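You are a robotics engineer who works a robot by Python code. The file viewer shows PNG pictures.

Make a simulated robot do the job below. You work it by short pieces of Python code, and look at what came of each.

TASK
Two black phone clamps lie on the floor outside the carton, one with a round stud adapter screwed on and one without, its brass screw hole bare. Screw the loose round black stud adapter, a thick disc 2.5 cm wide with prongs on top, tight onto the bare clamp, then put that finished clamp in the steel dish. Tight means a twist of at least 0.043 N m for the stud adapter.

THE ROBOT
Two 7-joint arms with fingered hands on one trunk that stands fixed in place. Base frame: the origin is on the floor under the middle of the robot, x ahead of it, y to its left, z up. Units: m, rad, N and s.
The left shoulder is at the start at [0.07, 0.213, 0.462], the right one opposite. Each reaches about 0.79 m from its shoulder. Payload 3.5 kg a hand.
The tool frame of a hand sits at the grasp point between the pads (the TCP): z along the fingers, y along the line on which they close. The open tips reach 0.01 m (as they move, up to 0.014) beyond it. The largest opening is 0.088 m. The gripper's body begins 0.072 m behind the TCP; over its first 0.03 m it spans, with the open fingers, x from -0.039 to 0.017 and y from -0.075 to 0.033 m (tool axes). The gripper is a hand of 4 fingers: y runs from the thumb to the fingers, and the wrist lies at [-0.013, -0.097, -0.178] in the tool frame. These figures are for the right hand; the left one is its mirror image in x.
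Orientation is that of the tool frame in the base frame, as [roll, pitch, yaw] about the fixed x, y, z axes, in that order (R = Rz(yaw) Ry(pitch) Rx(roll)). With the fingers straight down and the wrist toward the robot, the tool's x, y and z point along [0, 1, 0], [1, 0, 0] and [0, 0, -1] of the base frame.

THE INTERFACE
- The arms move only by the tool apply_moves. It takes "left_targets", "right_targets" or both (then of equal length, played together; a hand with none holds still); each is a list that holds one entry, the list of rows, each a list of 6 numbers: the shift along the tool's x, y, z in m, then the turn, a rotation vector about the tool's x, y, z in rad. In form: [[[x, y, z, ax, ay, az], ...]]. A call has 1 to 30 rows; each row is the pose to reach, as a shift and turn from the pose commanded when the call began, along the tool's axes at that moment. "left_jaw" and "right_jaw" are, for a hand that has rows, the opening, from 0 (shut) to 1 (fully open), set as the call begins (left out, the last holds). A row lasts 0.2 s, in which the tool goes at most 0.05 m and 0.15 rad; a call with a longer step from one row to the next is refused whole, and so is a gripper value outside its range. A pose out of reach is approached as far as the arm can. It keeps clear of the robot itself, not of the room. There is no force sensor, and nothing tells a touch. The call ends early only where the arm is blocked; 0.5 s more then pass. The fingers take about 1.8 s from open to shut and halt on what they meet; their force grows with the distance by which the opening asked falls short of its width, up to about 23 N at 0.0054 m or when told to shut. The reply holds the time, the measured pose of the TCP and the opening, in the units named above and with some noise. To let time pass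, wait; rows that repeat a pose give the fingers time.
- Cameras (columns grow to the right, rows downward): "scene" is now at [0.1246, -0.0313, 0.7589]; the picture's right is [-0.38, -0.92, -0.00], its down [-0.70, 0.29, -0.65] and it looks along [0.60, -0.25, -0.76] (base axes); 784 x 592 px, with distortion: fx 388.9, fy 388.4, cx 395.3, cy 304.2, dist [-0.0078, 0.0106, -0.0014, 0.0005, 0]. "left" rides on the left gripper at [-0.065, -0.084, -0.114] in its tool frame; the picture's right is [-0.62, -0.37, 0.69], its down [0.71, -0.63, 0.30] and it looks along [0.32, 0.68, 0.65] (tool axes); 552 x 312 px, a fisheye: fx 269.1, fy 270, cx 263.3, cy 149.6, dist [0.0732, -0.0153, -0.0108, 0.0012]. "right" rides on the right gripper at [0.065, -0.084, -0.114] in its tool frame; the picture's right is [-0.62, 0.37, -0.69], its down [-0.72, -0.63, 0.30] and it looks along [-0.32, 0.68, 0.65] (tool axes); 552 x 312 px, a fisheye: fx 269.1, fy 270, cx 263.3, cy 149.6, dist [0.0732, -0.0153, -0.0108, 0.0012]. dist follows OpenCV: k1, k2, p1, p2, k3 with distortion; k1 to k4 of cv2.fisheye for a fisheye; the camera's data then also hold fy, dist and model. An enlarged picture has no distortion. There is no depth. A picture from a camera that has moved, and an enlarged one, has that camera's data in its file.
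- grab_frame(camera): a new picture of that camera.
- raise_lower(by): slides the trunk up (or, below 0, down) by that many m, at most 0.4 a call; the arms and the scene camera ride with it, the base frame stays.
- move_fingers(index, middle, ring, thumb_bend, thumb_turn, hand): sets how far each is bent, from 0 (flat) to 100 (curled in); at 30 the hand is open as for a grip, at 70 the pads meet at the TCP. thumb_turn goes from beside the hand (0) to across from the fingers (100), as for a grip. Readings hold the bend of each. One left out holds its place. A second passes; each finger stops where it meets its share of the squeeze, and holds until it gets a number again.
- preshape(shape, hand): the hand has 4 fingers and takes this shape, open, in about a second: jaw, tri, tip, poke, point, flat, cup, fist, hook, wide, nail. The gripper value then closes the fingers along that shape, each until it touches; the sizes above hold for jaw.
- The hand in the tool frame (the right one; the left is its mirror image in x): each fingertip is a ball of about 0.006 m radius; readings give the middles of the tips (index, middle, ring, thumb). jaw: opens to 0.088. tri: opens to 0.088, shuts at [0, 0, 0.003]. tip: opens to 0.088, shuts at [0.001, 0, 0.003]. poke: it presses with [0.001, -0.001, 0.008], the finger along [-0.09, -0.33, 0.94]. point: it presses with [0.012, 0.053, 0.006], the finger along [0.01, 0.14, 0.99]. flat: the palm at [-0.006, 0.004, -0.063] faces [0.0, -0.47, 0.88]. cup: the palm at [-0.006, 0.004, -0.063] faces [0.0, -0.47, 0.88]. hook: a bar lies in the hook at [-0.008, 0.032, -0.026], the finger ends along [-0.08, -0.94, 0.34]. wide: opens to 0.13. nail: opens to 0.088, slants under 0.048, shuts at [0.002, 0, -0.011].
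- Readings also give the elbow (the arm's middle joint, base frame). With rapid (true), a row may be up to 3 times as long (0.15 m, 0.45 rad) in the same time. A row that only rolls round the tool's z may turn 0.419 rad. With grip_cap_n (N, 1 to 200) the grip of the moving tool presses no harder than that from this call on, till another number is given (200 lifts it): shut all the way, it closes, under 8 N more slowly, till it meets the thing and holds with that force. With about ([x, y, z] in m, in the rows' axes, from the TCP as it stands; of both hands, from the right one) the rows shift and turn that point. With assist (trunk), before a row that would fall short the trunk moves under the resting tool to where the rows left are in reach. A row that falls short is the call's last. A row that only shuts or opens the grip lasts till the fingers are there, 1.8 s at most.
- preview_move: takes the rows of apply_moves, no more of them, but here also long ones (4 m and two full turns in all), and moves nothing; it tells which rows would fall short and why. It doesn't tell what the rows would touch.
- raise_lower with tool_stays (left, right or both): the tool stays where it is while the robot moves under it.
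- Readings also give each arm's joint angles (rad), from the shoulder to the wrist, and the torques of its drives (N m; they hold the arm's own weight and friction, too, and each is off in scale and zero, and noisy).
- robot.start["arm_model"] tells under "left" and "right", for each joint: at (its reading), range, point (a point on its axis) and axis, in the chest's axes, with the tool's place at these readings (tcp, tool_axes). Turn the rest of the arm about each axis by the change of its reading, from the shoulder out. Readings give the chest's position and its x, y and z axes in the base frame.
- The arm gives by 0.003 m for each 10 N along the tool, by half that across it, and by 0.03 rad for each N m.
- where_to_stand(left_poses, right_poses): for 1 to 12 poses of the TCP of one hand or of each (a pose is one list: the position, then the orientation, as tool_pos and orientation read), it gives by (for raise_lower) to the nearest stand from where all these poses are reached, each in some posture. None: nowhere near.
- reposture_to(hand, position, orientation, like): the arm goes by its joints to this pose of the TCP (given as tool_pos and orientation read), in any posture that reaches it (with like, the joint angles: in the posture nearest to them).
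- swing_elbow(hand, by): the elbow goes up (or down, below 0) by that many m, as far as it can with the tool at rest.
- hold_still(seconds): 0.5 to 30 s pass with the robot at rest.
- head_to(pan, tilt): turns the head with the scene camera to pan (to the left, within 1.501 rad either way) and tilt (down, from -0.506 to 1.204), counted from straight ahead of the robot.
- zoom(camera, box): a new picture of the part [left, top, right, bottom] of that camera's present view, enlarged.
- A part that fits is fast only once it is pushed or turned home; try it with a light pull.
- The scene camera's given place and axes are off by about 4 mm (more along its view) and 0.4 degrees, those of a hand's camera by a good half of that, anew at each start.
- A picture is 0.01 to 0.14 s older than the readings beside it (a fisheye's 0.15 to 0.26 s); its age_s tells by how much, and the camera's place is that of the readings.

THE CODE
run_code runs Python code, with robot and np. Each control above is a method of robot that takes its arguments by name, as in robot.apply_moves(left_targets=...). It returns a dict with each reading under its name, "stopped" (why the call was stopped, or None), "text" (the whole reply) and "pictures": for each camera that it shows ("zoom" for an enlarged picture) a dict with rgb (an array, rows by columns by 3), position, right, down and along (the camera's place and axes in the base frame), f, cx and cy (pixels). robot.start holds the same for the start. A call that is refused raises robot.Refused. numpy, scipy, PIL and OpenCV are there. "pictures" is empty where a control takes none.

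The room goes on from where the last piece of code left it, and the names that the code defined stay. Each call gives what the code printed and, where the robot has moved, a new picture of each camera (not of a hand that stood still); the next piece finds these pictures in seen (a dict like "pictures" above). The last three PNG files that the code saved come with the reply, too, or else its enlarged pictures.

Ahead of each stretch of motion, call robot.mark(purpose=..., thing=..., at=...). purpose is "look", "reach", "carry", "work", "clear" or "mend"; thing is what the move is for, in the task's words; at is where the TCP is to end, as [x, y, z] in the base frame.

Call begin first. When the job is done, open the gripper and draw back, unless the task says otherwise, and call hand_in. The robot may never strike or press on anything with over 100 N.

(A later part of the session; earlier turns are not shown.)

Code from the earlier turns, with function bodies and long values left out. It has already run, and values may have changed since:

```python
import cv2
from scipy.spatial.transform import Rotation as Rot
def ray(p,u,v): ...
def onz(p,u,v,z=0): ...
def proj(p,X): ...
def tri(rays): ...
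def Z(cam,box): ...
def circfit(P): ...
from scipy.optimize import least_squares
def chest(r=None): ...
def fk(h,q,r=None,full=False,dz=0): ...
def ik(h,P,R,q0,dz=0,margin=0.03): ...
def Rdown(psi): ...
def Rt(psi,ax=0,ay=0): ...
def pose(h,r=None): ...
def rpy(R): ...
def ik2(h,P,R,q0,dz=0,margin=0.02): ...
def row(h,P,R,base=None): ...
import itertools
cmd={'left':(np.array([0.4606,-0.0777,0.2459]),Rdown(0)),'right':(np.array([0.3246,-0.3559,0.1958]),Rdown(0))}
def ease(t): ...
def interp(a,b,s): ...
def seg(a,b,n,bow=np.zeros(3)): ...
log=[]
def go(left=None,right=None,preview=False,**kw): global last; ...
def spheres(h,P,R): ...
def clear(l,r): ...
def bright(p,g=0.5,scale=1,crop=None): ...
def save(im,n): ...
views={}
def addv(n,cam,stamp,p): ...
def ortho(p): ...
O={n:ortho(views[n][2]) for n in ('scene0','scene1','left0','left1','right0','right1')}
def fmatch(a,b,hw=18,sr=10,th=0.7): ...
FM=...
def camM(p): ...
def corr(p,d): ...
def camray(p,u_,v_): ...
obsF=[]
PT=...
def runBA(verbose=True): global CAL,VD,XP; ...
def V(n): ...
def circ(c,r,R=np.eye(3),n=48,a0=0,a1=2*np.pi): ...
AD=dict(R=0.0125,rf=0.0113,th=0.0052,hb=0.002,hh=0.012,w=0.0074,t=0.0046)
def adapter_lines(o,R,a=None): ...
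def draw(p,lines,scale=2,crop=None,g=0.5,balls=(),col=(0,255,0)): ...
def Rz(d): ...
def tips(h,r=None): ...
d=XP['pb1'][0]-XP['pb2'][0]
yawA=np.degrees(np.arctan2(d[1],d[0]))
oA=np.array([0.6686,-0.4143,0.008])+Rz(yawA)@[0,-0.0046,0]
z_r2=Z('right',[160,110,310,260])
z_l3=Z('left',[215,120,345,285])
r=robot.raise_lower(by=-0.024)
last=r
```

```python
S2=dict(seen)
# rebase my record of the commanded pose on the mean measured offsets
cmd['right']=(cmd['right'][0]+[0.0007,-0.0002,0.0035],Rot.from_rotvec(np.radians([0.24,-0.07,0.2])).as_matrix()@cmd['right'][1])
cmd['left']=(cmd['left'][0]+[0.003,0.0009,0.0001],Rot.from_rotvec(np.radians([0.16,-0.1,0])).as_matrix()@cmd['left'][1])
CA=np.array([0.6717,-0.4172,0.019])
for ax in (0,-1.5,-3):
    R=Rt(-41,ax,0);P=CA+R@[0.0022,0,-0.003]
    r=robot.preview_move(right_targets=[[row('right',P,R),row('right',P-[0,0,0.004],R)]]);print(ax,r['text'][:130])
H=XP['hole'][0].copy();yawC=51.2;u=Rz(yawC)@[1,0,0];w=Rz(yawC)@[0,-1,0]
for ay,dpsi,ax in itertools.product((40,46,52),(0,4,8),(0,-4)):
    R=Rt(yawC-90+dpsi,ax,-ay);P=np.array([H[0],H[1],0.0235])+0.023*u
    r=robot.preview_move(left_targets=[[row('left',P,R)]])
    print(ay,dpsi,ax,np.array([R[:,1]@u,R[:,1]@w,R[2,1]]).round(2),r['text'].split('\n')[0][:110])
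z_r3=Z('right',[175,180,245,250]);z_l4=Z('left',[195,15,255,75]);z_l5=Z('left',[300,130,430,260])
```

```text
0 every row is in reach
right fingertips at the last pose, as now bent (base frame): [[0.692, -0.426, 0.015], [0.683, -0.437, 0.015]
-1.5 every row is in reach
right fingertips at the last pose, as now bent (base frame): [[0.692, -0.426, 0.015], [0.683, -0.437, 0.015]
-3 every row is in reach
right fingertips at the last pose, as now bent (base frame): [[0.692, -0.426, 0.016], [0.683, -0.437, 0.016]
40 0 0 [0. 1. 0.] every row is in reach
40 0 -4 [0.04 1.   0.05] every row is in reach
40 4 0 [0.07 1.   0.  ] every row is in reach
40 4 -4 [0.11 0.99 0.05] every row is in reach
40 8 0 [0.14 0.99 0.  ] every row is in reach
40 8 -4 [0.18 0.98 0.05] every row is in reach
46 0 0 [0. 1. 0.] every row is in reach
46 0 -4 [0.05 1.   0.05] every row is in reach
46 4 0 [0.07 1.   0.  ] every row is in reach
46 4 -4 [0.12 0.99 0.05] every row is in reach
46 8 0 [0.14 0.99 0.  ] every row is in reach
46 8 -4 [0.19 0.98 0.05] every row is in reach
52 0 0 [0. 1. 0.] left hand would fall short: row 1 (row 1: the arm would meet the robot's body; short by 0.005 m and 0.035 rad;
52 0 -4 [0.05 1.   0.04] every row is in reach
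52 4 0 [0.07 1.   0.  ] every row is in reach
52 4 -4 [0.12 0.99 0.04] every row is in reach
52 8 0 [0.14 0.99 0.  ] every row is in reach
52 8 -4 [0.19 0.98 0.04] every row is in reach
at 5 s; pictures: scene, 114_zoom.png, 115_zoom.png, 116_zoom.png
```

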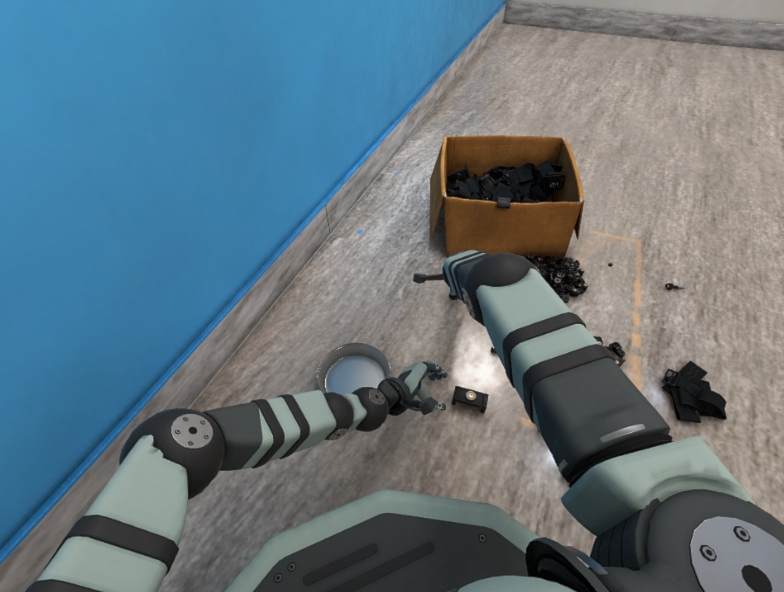

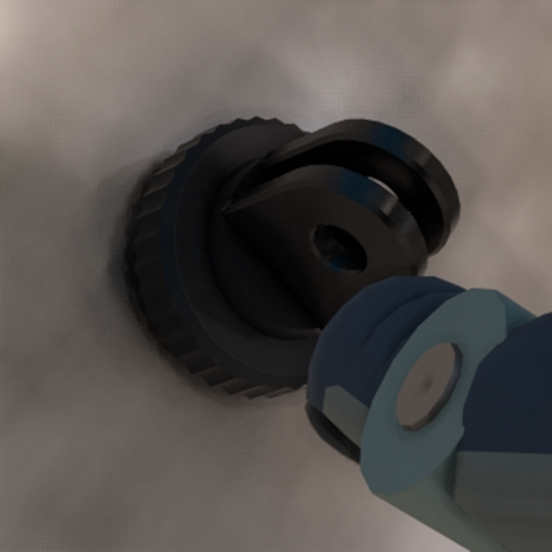

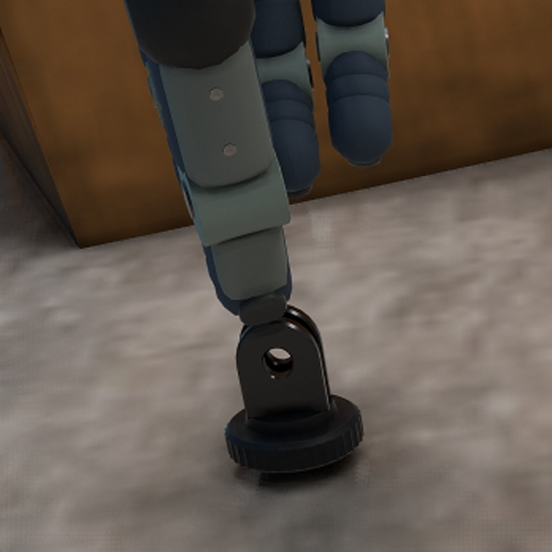

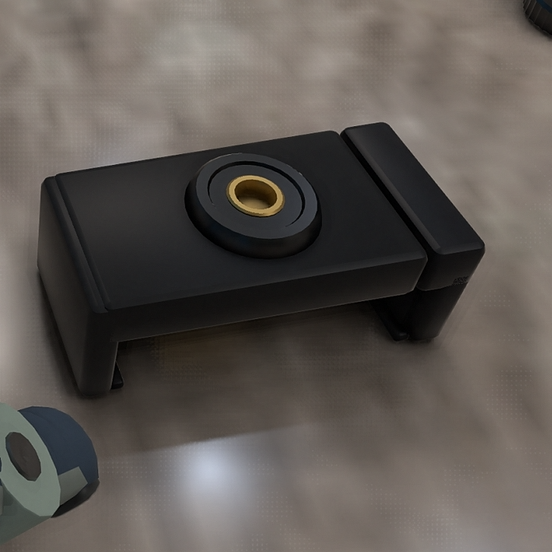

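```python
RA=Rt(-41,0,0);PA=CA+RA@[0.0022,0,-0.003]
RL=Rt(yawC-90+2,0,-45);PL=np.array([H[0],H[1],0.025])+0.027*u
print(PA,PL,[(psi,clear((PL,RL),(H+[0,0,0.02],Rdown(psi)))[0]) for psi in range(-20,221,20)])
robot.mark(purpose='reach',thing='stud adapter (right hand) and bare clamp (left hand)',at=list(map(float,PA)))
r=go(seg(cmd['left'],(PL,RL),6),seg(cmd['right'],(PA,RA),6))
print(r['right_joint angles'],r['left_joint angles'])
z_r4=Z('right',[205,155,305,255]);z_l6=Z('left',[185,35,265,115]);z_l7=Z('left',[215,125,365,275])
```

```text
[ 0.6731 -0.4155  0.022 ] [ 0.4199 -0.2888  0.025 ] [(-20, np.float64(-0.019)), (0, np.float64(0.014)), (20, np.float64(0.013)), (40, np.float64(0.011)), (60, np.float64(0.006)), (80, np.float64(0.008)), (100, np.float64(0.013)), (120, np.float64(0.009)), (140, np.float64(0.008)), (160, np.float64(0.012)), (180, np.float64(0.014)), (200, np.float64(0.013)), (220, np.float64(0.015))]
left pos [ 0.4194 -0.2892  0.0238] err mm [-0.5 -0.4 -1.2] rot err deg [-0.01  0.24 -0.16] open 0.0547 bend [45.0, 45.0, 45.0, 46.0, 99.0]
right pos [ 0.6731 -0.4165  0.0221] err mm [-0.  -1.   0.1] rot err deg [-0.06  0.02  0.05] open 0.0327 bend [56.0, 56.0, 55.0, 54.0, 100.0]
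stopped None clock 7.0 chest [0.0016, -0.0007, 0.4378]
[1.293, 0.213, -0.182, 0.297, 0.145, -0.447, 0.527] [1.194, -0.38, 0.757, 0.749, -0.134, -0.148, -0.405]
at 7 s; pictures: scene, right, left, 119_zoom.png, 120_zoom.png, 121_zoom.png
```

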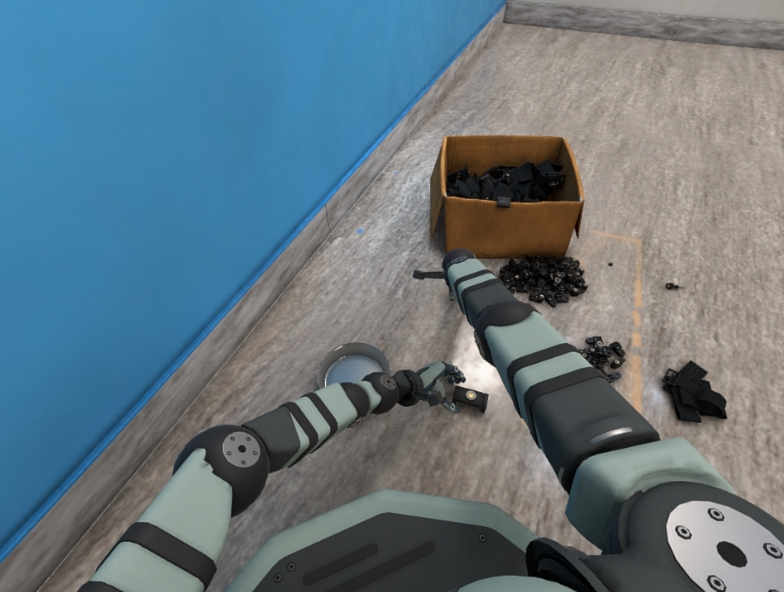

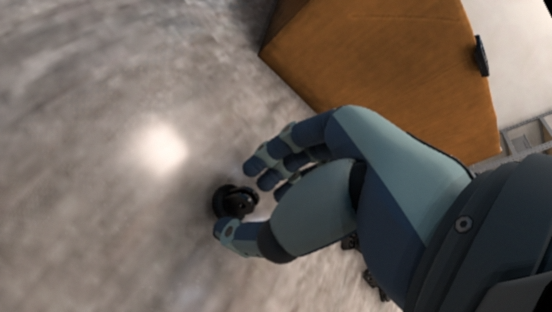

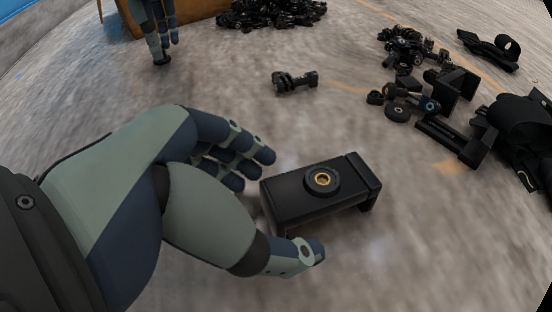

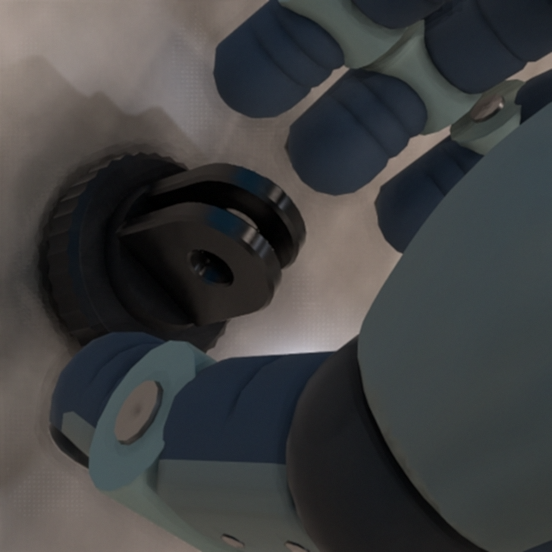

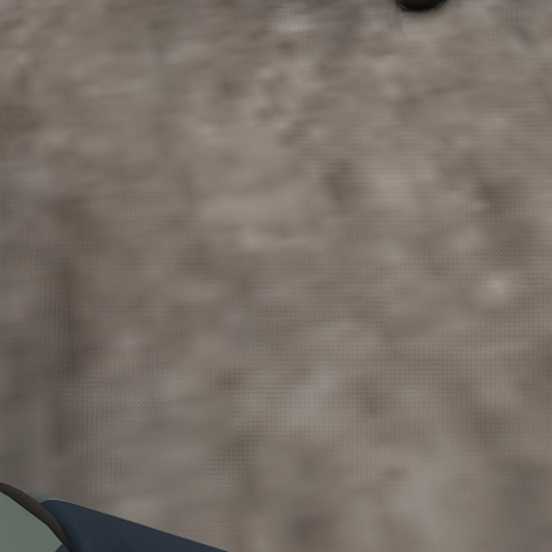

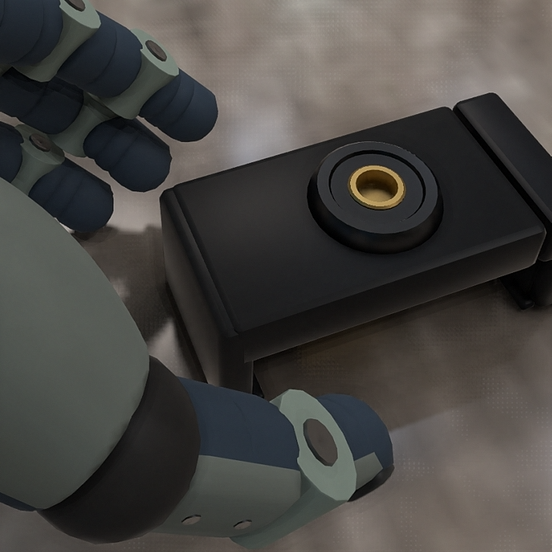

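```python
S3=dict(seen)
z_l6=Z('left',[130,15,200,85])
addv('z_r3','right',2,z_r3);addv('z_l4','left',2,z_l4);addv('z_l5','left',2,z_l5)
addv('z_r4','right',3,z_r4);addv('z_l7','left',3,z_l7);addv('z_l6','left',3,z_l6)
for c in ('left','right'):
    addv(c+'2',c,2,S2[c]);addv(c+'3',c,3,S3[c])
for n in ('left2','left3','right2','right3'): O[n]=ortho(views[n][2])
for a,b in [('scene0','left2'),('scene0','left3'),('scene0','right2'),('scene0','right3'),('right1','right3'),('right1','right2'),('left1','left3'),('left1','left2'),('left3','right3')]:
    for a_,b_,pa,pb in fmatch(a,b):
        ca=camM(views[a][2]).T@(pa-views[a][2]['position']);cb=camM(views[b][2]).T@(pb-views[b][2]['position'])
        obsF.append((a,b,ca/np.linalg.norm(ca),cb/np.linalg.norm(cb)))
PT['hole']+=[('z_l5',255.5,195),('z_l7',376.5,186.5)]
PT['ph']+=[('z_r3',338,247),('z_l4',278,362),('z_r4',211,265)]
PT['pb1']+=[('z_r3',222,212),('z_r4',119,236)]
PT['pb2']+=[('z_r4',198,326)]
runBA()
AD['t']=0.0043
d=XP['pb1'][0]-XP['pb2'][0];yawA=np.degrees(np.arctan2(d[1],d[0]));print(yawA,np.linalg.norm(d))
oA=XP['ph'][0]+Rz(yawA)@[0,-0.0043,-0.012];print(oA)
P,R=pose('right');print('prong centre in tool',R.T@(oA+[0,0,0.012]-P))
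save(np.hstack([draw(V('z_r4'),adapter_lines(oA,Rz(yawA)),1.4,balls=tips('right')),draw(V('z_l6'),adapter_lines(oA,Rz(yawA)),1.4,balls=tips('right'))]),'a.png')
H=XP['hole'][0].copy()
for c,_ in tips('left'): print(((c-H)@u).round(4),((c-H)@w).round(4),c[2].round(4))
```

```text
rms 0.6256230381331646
scene [ 2.2079  1.1527 -2.8554 -2.095  -1.6994  0.2277]
left [-1.282  -1.017   2.8148 -2.7566  1.3442 -2.9399]
right [ 1.3049  1.389  -2.1811 -0.2559  3.0262  1.2737]
('left', 0) [ 0.1  1.1 -0.   0.1  0.1  1.6]
('left', 1) [ 0.1 -0.4  0.1 -0.7  0.5  0. ]
('left', 2) [ 0.1 -0.3  0.2 -0.1  1.4 -1.2]
('left', 3) [-0.8  0.  -0.1 -0.1 -1.7 -1.2]
('right', 0) [ 0.2 -0.2 -0.1  0.7  0.8  0.3]
('right', 1) [-0.5  1.1  1.1 -2.4 -0.5 -1.1]
('right', 2) [ 0.7 -0.3 -0.2  0.5  0.7  1. ]
('right', 3) [-0.1  0.1 -0.3  0.2 -0.1  0.2]
('scene', 0) [ 0.   0.  -0.  -0.3 -0.2  0. ]
hole [ 0.402  -0.3097  0.0302] [0.18 0.51 0.19 0.17 0.01]
ph [ 0.6679 -0.4143  0.0198] [0.37 1.12 0.22 0.33 0.13 0.27 0.03]
pb1 [ 0.673  -0.4093  0.0099] [0.7  0.31 0.28 0.45 0.32]
pb2 [ 0.6625 -0.4197  0.01  ] [0.58 0.21 0.62 0.14]
cfl [ 0.4326 -0.2949  0.0284] [0.36 0.68 0.32]
cnl [ 0.4101 -0.276   0.0269] [0.33 0.7  0.37]
cfr [ 0.3986 -0.3369  0.0268] [0.04 0.22 0.18]
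cnr [ 0.3764 -0.3181  0.0261] [0.4  0.53 0.17]
44.80363421324381 0.014708017000449458
[ 0.6709 -0.4173  0.0078]
prong centre in tool [-0.002  -0.0011  0.0023]
0.0221 0.0337 0.024
0.0317 0.0336 0.0146
0.0441 0.0347 0.0077
0.024 -0.0331 0.0222
at 7 s; pictures: a.png
```

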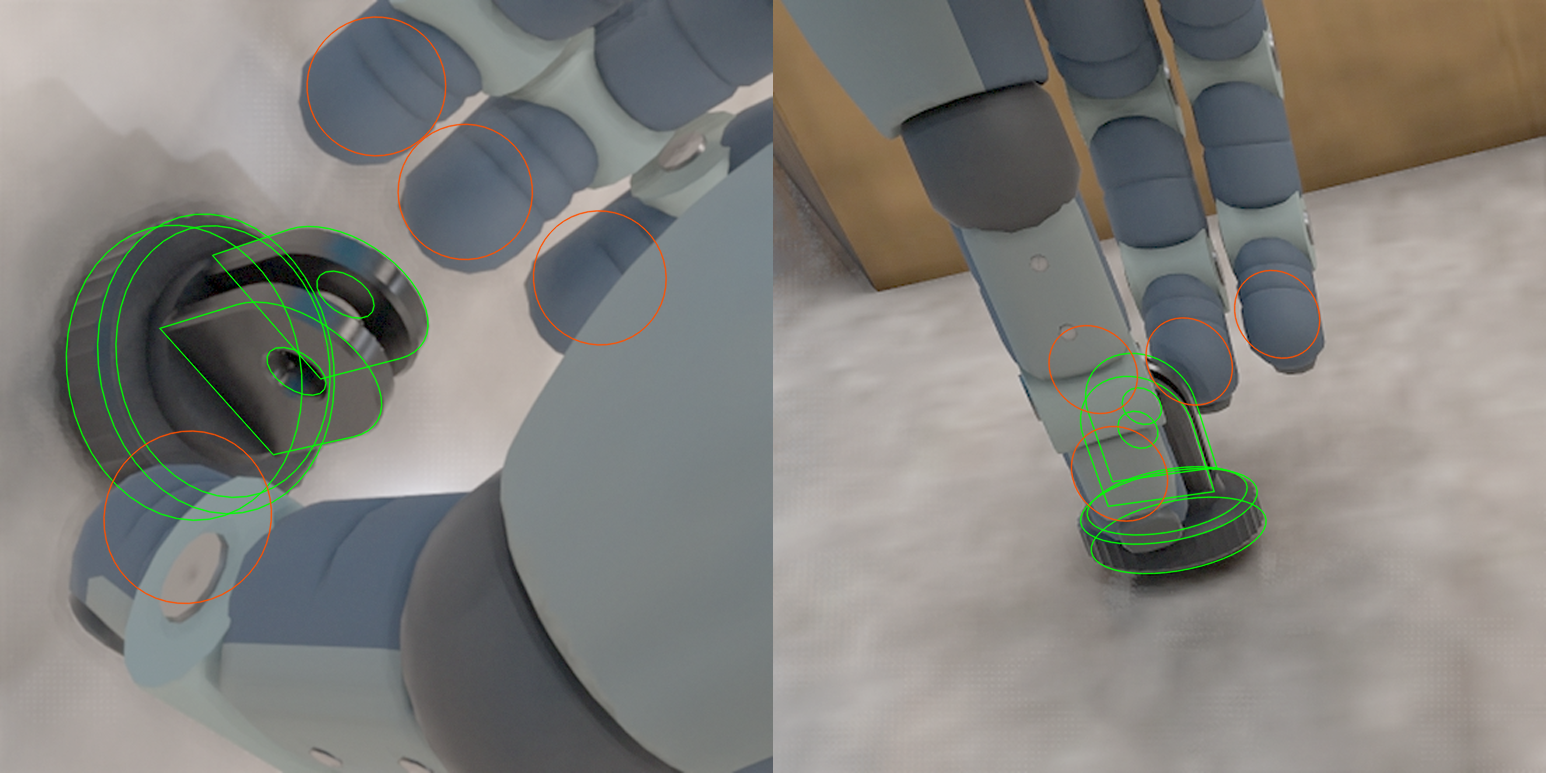

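```python
robot.mark(purpose='reach',thing='stud adapter (right hand) and bare clamp (left hand)',at=list(map(float,PA)))
PL=cmd['left'][0]-0.001*u+[0,0,0.0003]
r=go([(PL,RL)]*6,[cmd['right']]*6,left_jaw=0.22,right_jaw=0.0,grip_cap_n=14)
print(r['right_fingertips'],r['left_fingertips'])
z_r5=Z('right',[205,155,305,255]);z_l8=Z('left',[130,15,200,85]);z_l9=Z('left',[235,120,395,280])
```

```text
left pos [ 0.418  -0.2907  0.025 ] err mm [-1.3 -1.1 -0.3] rot err deg [ 0.04  0.1  -0.02] open 0.0236 bend [57.0, 57.0, 66.0, 58.0, 100.0]
right pos [ 0.6731 -0.4164  0.022 ] err mm [-0.  -0.9  0. ] rot err deg [-0.02 -0.11  0.05] open 0.0057 bend [70.0, 70.0, 71.0, 64.0, 100.0]
stopped None clock 8.7 chest [0.0016, -0.0006, 0.4378]
[[0.0046, 0.0045, 0.0034], [-0.0093, 0.0059, 0.0018], [-0.0229, 0.001, 0.0004], [-0.0007, -0.0119, 0.0025]] [[-0.0052, 0.0186, 0.0045], [0.0082, 0.0193, 0.0045], [0.0227, 0.0114, -0.0006], [0.0001, -0.0198, 0.0028]]
at 9 s; pictures: scene, right, left, 125_zoom.png, 126_zoom.png, 127_zoom.png
```

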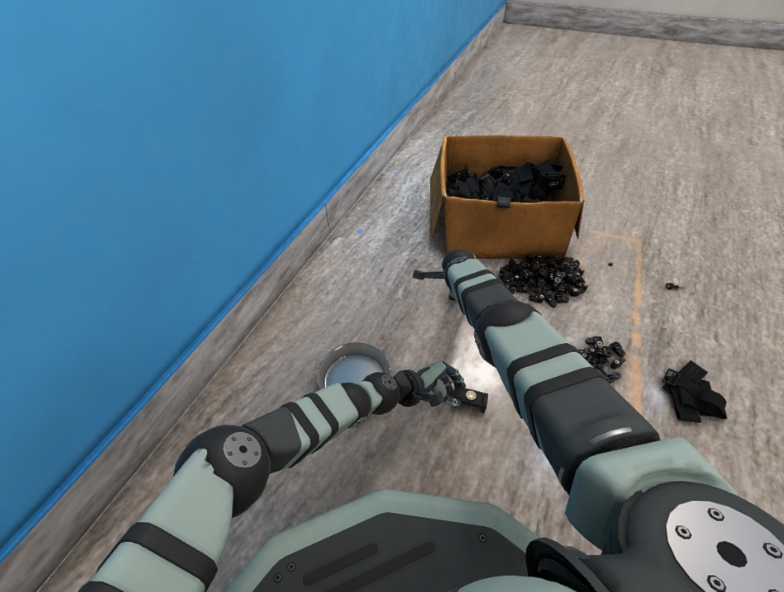

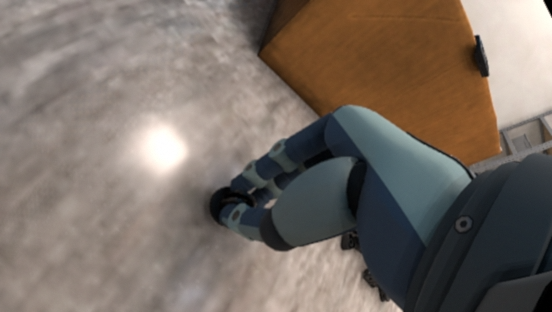

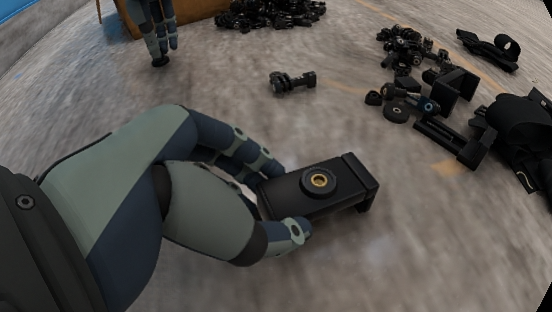

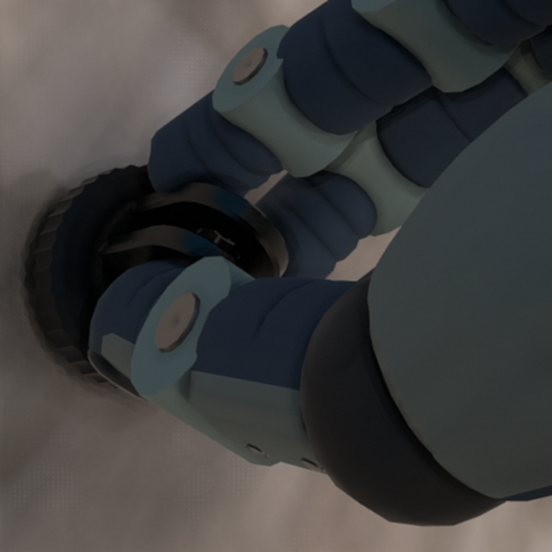

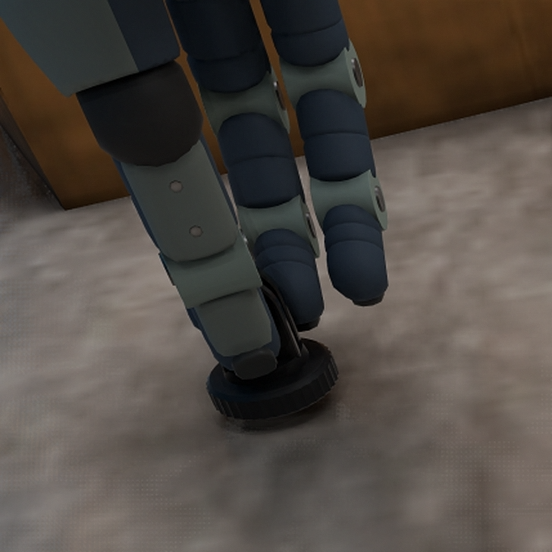

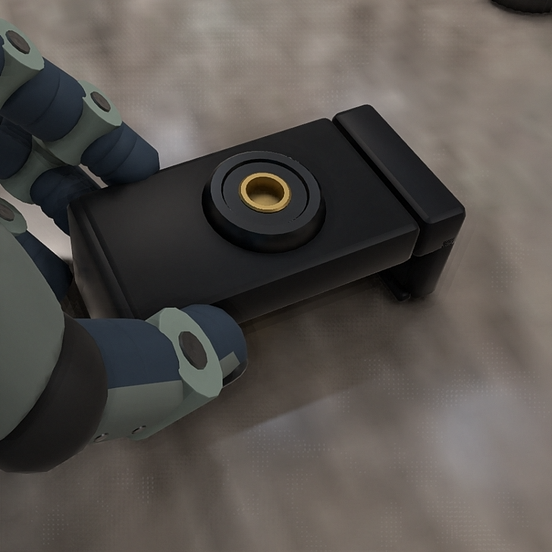

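```python
addv('z_r5','right',4,z_r5);addv('z_l8','left',4,z_l8);addv('z_l9','left',4,z_l9);R4=last
def bez(pts,s):
    pts=[np.array(p,float) for p in pts]
    while len(pts)>1: pts=[a+(b-a)*s for a,b in zip(pts[:-1],pts[1:])]
    return pts[0]
P0=cmd['right'][0];P1=np.array([0.485,-0.355,0.075]);n=15
tr=[]
for i in range(1,n+1):
    s=ease(i/n);tr.append((bez([P0,P0+[0,0,0.05],P0+[-0.03,0.01,0.07],P1],s),Rdown(-41+(35+41)*ease(np.clip((i-1.5)/(n-1.5),0,1)))))
print([clear(cmd['left'],t)[0] for t in tr])
r=go(None,tr,preview=True)
if 'every row is in reach' in r['text']:
    robot.mark(purpose='carry',thing='stud adapter',at=list(map(float,P1)))
    r=go(None,tr)
    print(r['right_fingertips'],r['right_joint angles'])
    pl=robot.grab_frame(camera='left')['pictures']['left']
    c=proj(pl,P1-[0,0,0.008])[0];print(c)
    z_l10=Z('left',[int(c[0]-35),max(0,int(c[1]-35)),int(c[0]+35),max(0,int(c[1]-35))+70]);z_r6=Z('right',[200,170,265,235])
    save(pl['rgb'],'a.png');save(bright(z_l10,0.5,2),'b.png');save(bright(z_r6,0.5,2),'c.png')
```

```text
[np.float64(0.145), np.float64(0.148), np.float64(0.152), np.float64(0.155), np.float64(0.149), np.float64(0.14), np.float64(0.129), np.float64(0.118), np.float64(0.109), np.float64(0.105), np.float64(0.106), np.float64(0.085), np.float64(0.07), np.float64(0.059), np.float64(0.055)]
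every row is in reach
right fingertips at the last pose, as now bent (base frame): [[0.486, -0.347, 0.072], [0.495, -0.358, 0.072], [0.498, -0.373, 0.074], [0.475, -0.361, 0.073]]
Traceback (most recent call last):
  File "code21", line 15, in <module>
    r=go(None,tr)
  File "code10", line 24, in go
    r=robot.apply_moves(**args,**kw); last=r; log.append(r)
Refused: row 8 steps farther than a row can; nothing moved
at 9 s; pictures: scene
```

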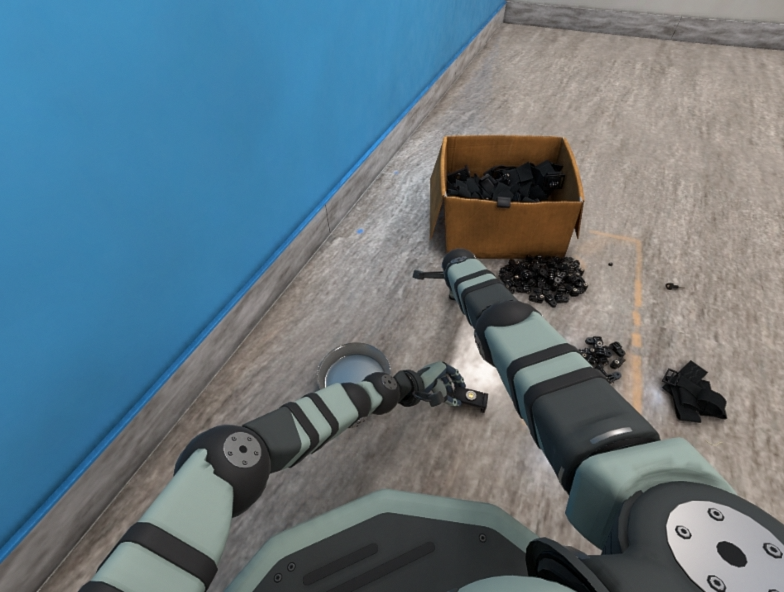

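```python
n=17
tr=[]
for i in range(1,n+1):
    s=ease(i/n);tr.append((bez([P0,P0+[0,0,0.05],P0+[-0.03,0.01,0.07],P1],s),Rdown(-41+(35+41)*ease(np.clip((i-1.5)/(n-1.5),0,1)))))
robot.mark(purpose='carry',thing='stud adapter',at=list(map(float,P1)))
r=go(None,tr)
print(r['right_fingertips'],r['right_joint angles'])
pl=robot.grab_frame(camera='left')['pictures']['left']
c=proj(pl,P1-[0,0,0.008])[0];print(c)
z_l10=Z('left',[int(c[0]-35),max(0,int(c[1]-35)),int(c[0]+35),max(0,int(c[1]-35))+70]);z_r6=Z('right',[200,170,265,235])
save(pl['rgb'],'a.png');save(bright(z_l10,0.5,2),'b.png');save(bright(z_r6,0.5,2),'c.png')
```

```text
right pos [ 0.485  -0.3537  0.0753] err mm [0.  1.3 0.3] rot err deg [-0.09 -0.17 -0.38] open 0.0032 bend [70.0, 71.0, 72.0, 66.0, 100.0]
stopped None clock 12.5 chest [0.0014, -0.0007, 0.4379]
[[0.0046, 0.0045, 0.0034], [-0.0092, 0.0042, 0.0016], [-0.0233, -0.0005, 0.0013], [-0.0011, -0.0096, 0.0014]] [1.833, 0.272, -0.646, 1.559, -1.063, 0.168, -0.859]
[238.2425  60.0301]
at 13 s; pictures: scene, right, a.png, b.png, c.png
```

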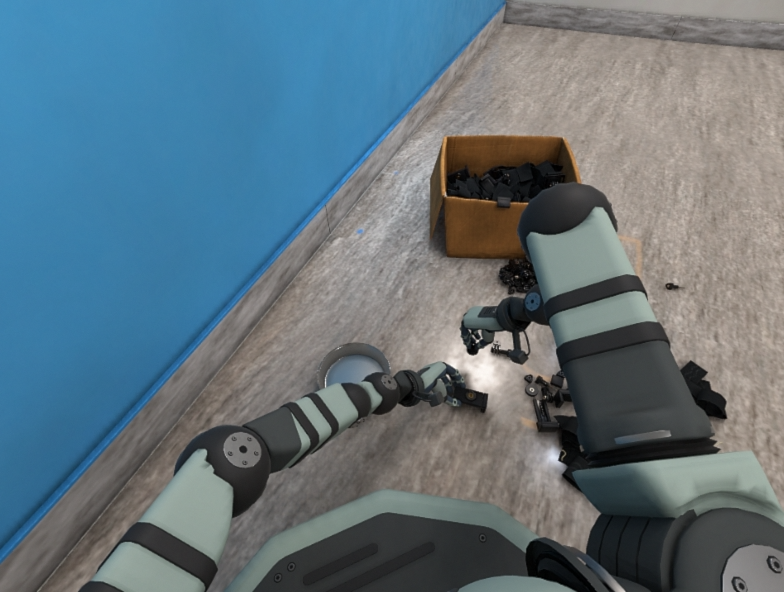

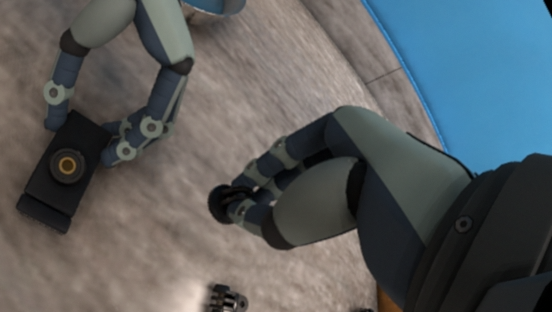

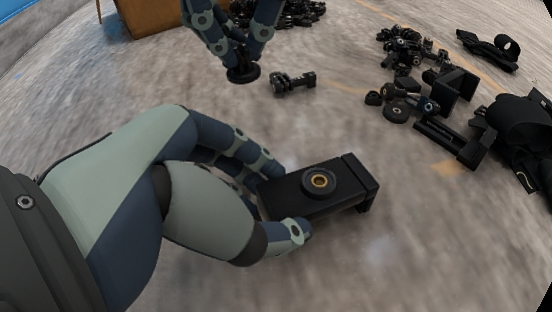

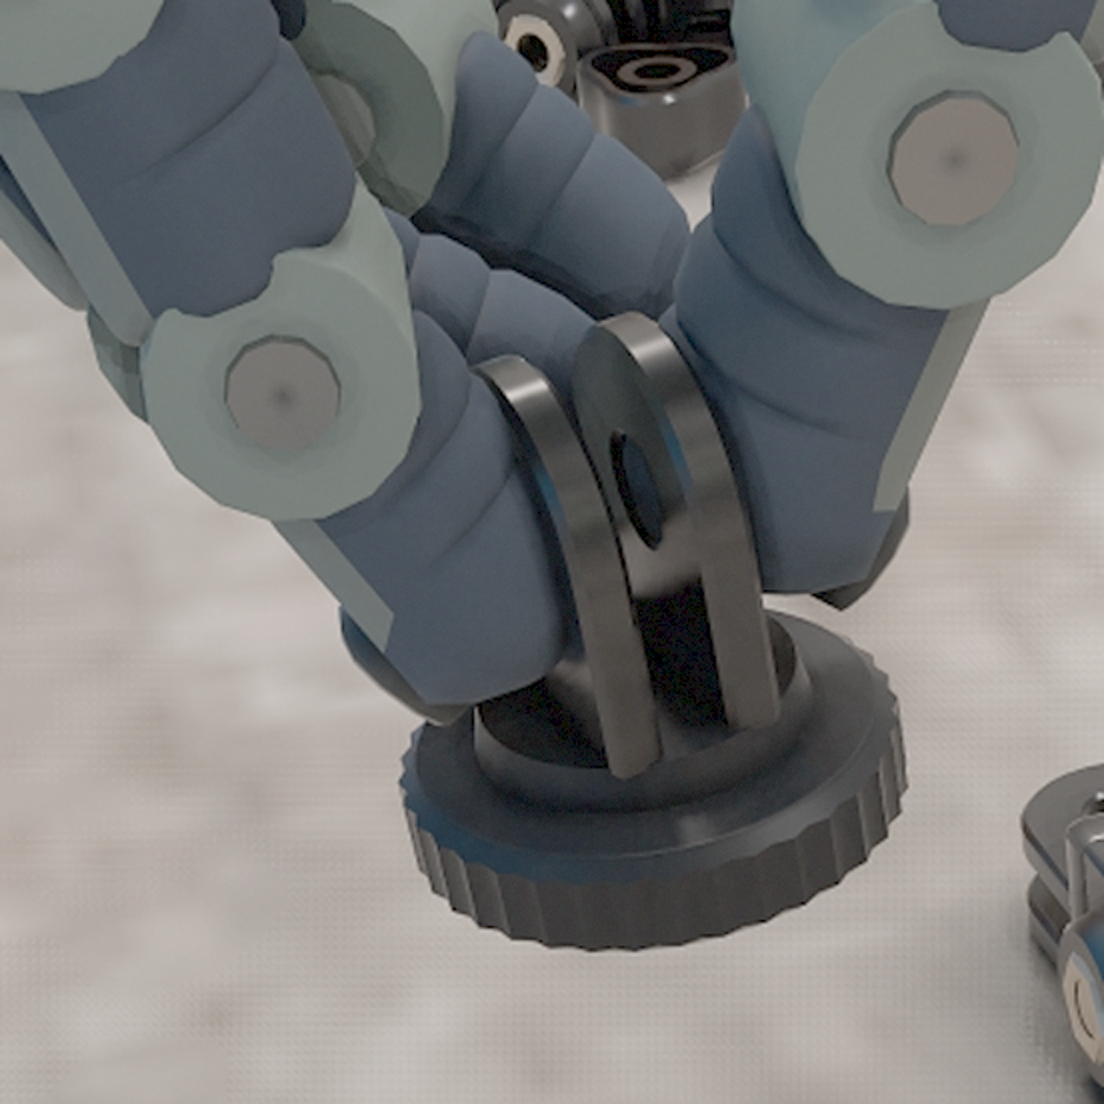

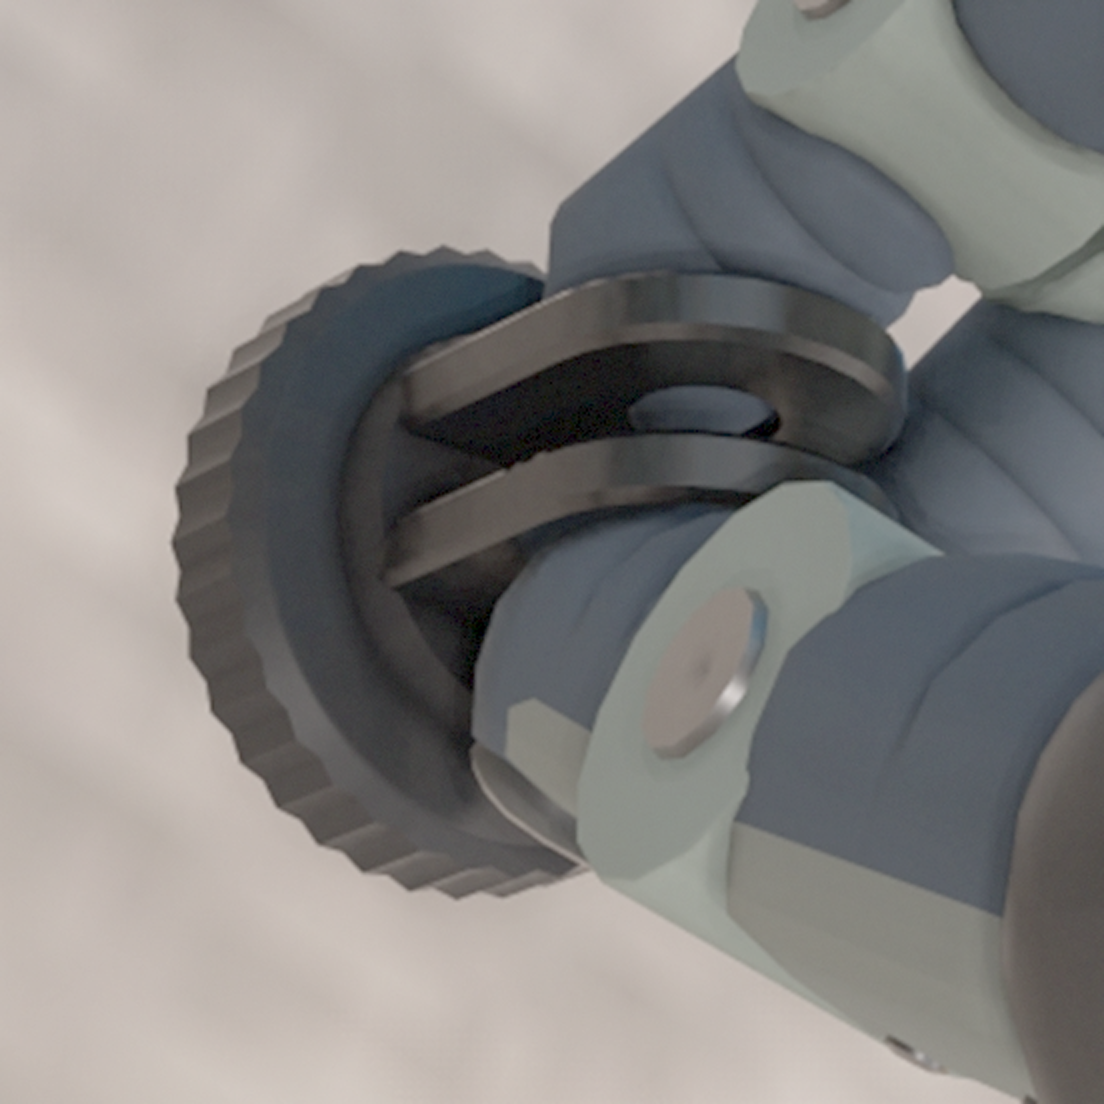

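```python
S5=dict(seen);R5=last
addv('z_l10','left',4,z_l10);addv('z_r6','right',5,z_r6);addv('right5','right',5,S5['right']);addv('left4','left',4,pl)
print(z_l9['position'],z_l10['position'])
z_r7=Z('right',[10,100,125,240]);addv('z_r7','right',5,z_r7)
z_l11=Z('left',[285,145,355,215]);addv('z_l11','left',4,z_l11)
z_s1=Z('scene',[430,320,510,420]);addv('z_s1','scene',5,z_s1)
AP=dict(R=0.0125,th=0.0053,bv=0.0008,rf=0.0115,hb=0.002,hh=0.012,w=0.0074,t=0.0043,g=0.0016,rh=0.0026)
Rxz=np.array([[1,0,0],[0,0,1],[0,1,0.]]).T
def curves(a,n=120):
    C={'bot':circ([0,0,-a['th']],a['R'],n=n),'top':circ([0,0,-a['bv']],a['R'],n=n),'flat':circ([0,0,0],a['rf'],n=n)}
    for nm,y in (('o+',a['t']),('i+',a['g']),('i-',-a['g']),('o-',-a['t'])):
        arc=circ([0,y,a['hh']],a['w'],Rxz,n//2,0,np.pi)
        C[nm]=np.vstack([[a['w'],y,a['hb']],arc,[-a['w'],y,a['hb']]]);C['h'+nm]=circ([0,y,a['hh']],a['rh'],Rxz,n//2)
        C['c'+nm]=np.array([[0,y,a['hh']]])
    return C
def cdist(uv,q):
    if len(uv)==1: return uv[0]-q
    A_=uv[:-1];D=uv[1:]-A_;t=np.clip(((q-A_)*D).sum(1)/((D*D).sum(1)+1e-12),0,1);E=A_+D*t[:,None]-q
    i=(E*E).sum(1).argmin();return np.array([np.sign(D[i,0]*E[i,1]-D[i,1]*E[i,0])*np.linalg.norm(E[i])])
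def resid(obs,o,R,a):
    C=curves(a);r=[]
    for p,d in obs:
        for k,pts in d.items():
            uv=proj(p,o+C[k]@R.T)
            for q in pts: r.append(cdist(uv,np.array(q)))
    return np.concatenate(r)
def un(d,s,off=(0,0)): return {k:[((x+0.5)/s-0.5+off[0],(y+0.5)/s-0.5+off[1]) for x,y in v] for k,v in d.items()}
# shape from the views on the floor
o_r1=un({'bot':[(105,270),(90,350),(105,440),(160,540),(235,604),(310,635),(380,642)],'top':[(360,93),(430,103),(300,112),(156,340),(180,240),(200,490),(280,580),(500,598),(560,540),(587,490)],'flat':[(182,340),(385,106),(240,165),(300,565),(420,603)],'co-':[(499,358)],'o-':[(340,266),(425,238),(540,275),(610,340),(645,430),(560,485)],'i-':[(460,191),(560,230),(640,305),(672,385),(370,222)],'i+':[(500,147),(420,178),(600,170),(680,235),(710,315)],'o+':[(545,101),(640,135),(720,210),(745,285),(450,130)]},2,(80,90))
o_l1=un({'bot':[(190,665),(270,700),(380,710),(500,690),(600,645),(660,590)],'top':[(142,530),(180,475),(590,403),(645,440),(350,630),(500,603)],'co-':[(346,292)],'o-':[(190,270),(215,440),(335,135),(515,330)],'o+':[(345,63),(450,108),(235,115)]},4,(190,210))
names=['R','th','bv','rf','hh','w','t','g']
def f(x):
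    a=dict(AP);a.update(zip(names,x[4:12]));o=x[:3];R=Rz(np.degrees(x[3]))
    return np.r_[resid([(V('z_r1'),o_r1)],o,R,a),resid([(V('z_l1'),o_l1)],o+x[12:15],R,a),x[12:15]/0.0003,(x[4]-0.0125)/0.0002]
s=least_squares(f,np.r_[oA,np.radians(46),[AP[k] for k in names],0,0,0],x_scale=np.r_[[0.001]*3,0.1,[0.001]*11],loss='soft_l1')
AP.update(zip(names,s.x[4:12]));print(s.x[:3],np.degrees(s.x[3]),{k:round(v*1000,2) for k,v in AP.items()},np.sqrt(np.mean(s.fun**2)))
oA=s.x[:3];yawA=np.degrees(s.x[3])
o_l10=un({'bot':[(432,890),(470,924),(540,943),(630,948),(715,938),(800,905),(860,862)],'top':[(402,775),(415,730),(800,617),(850,643),(885,688),(902,735),(540,885),(635,890),(720,872),(800,835)],'ci-':[(637,490)],'o-':[(778,700),(755,560),(715,420),(660,322)],'i-':[(724,715),(703,560),(672,440),(625,345),(575,365)],'i+':[(660,745),(625,590),(580,460),(540,372)],'o+':[(608,750),(573,590),(530,450),(480,375)]},2)
o_r6=un({'bot':[(176,545),(190,640),(240,760),(325,845),(410,888),(458,896),(180,488)],'top':[(400,253),(490,253),(535,268),(232,500),(240,600),(275,705),(335,785),(420,850),(262,380),(325,290)],'ci+':[(703,415)],'i+':[(420,425),(560,358),(690,337),(800,355),(885,410)],'o+':[(560,293),(690,272),(800,288),(890,335)],'i-':[(470,488),(600,437),(700,430),(800,452)],'o-':[(420,577),(560,517),(700,503)]},2)
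def fitpose(obs,o0,R0,free=0.0003):
    def f(x):
        R=Rot.from_rotvec(x[3:6]).as_matrix()@R0
        r=[resid([ob],o0+x[:3]+(x[6+3*(i-1):9+3*(i-1)] if i else 0),R,AP) for i,ob in enumerate(obs)]
        return np.r_[np.concatenate(r),x[6:]/free]
    m=3*(len(obs)-1)
    s=least_squares(f,np.zeros(6+m),x_scale=np.r_[[0.001]*3,[0.1]*3,[0.001]*m],loss='soft_l1',f_scale=2)
    print('rms px',np.sqrt(np.mean(s.fun**2)).round(2),'shift mm',(s.x[6:]*1000).round(2))
    return o0+s.x[:3],Rot.from_rotvec(s.x[3:6]).as_matrix()@R0
def alines(o,R): return [o+c@R.T for k,c in curves(AP).items() if k[0]!='c']
P,R=pose('right')
o,Ra=fitpose([(V('z_r6'),o_r6),(V('z_l10'),o_l10)],P+R@[0,-0.003,0.014],Rz(35-90-20))
print('disc top in tool',R.T@(o-P),'axis in tool',R.T@Ra[:,2],'face normal in tool',R.T@Ra[:,1])
save(np.hstack([draw(V('z_r6'),alines(o,Ra),1.4),draw(V('z_l10'),alines(o,Ra),1.4)]),'a.png')
save(np.hstack([bright(z_r7,0.5,1.4),bright(z_l11,0.5,1.4)]),'b.png');save(bright(z_s1),'c.png')
```

```text
[ 0.3716 -0.2126  0.1504] [ 0.3715 -0.2125  0.1504]
[ 0.6709 -0.4173  0.008 ] 46.553600444860024 {'R': np.float64(12.45), 'th': np.float64(5.32), 'bv': np.float64(0.79), 'rf': np.float64(11.71), 'hb': 2.0, 'hh': np.float64(11.73), 'w': np.float64(7.31), 't': np.float64(-4.44), 'g': np.float64(-1.73), 'rh': 2.6} 1.898696186527072
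rms px 2.68 shift mm [-0.29  0.07 -0.64]
disc top in tool [-0.0002 -0.0023  0.0151] axis in tool [ 0.0844  0.0519 -0.9951] face normal in tool [-0.402  -0.912  -0.0817]
at 13 s; pictures: a.png, b.png, c.png
```

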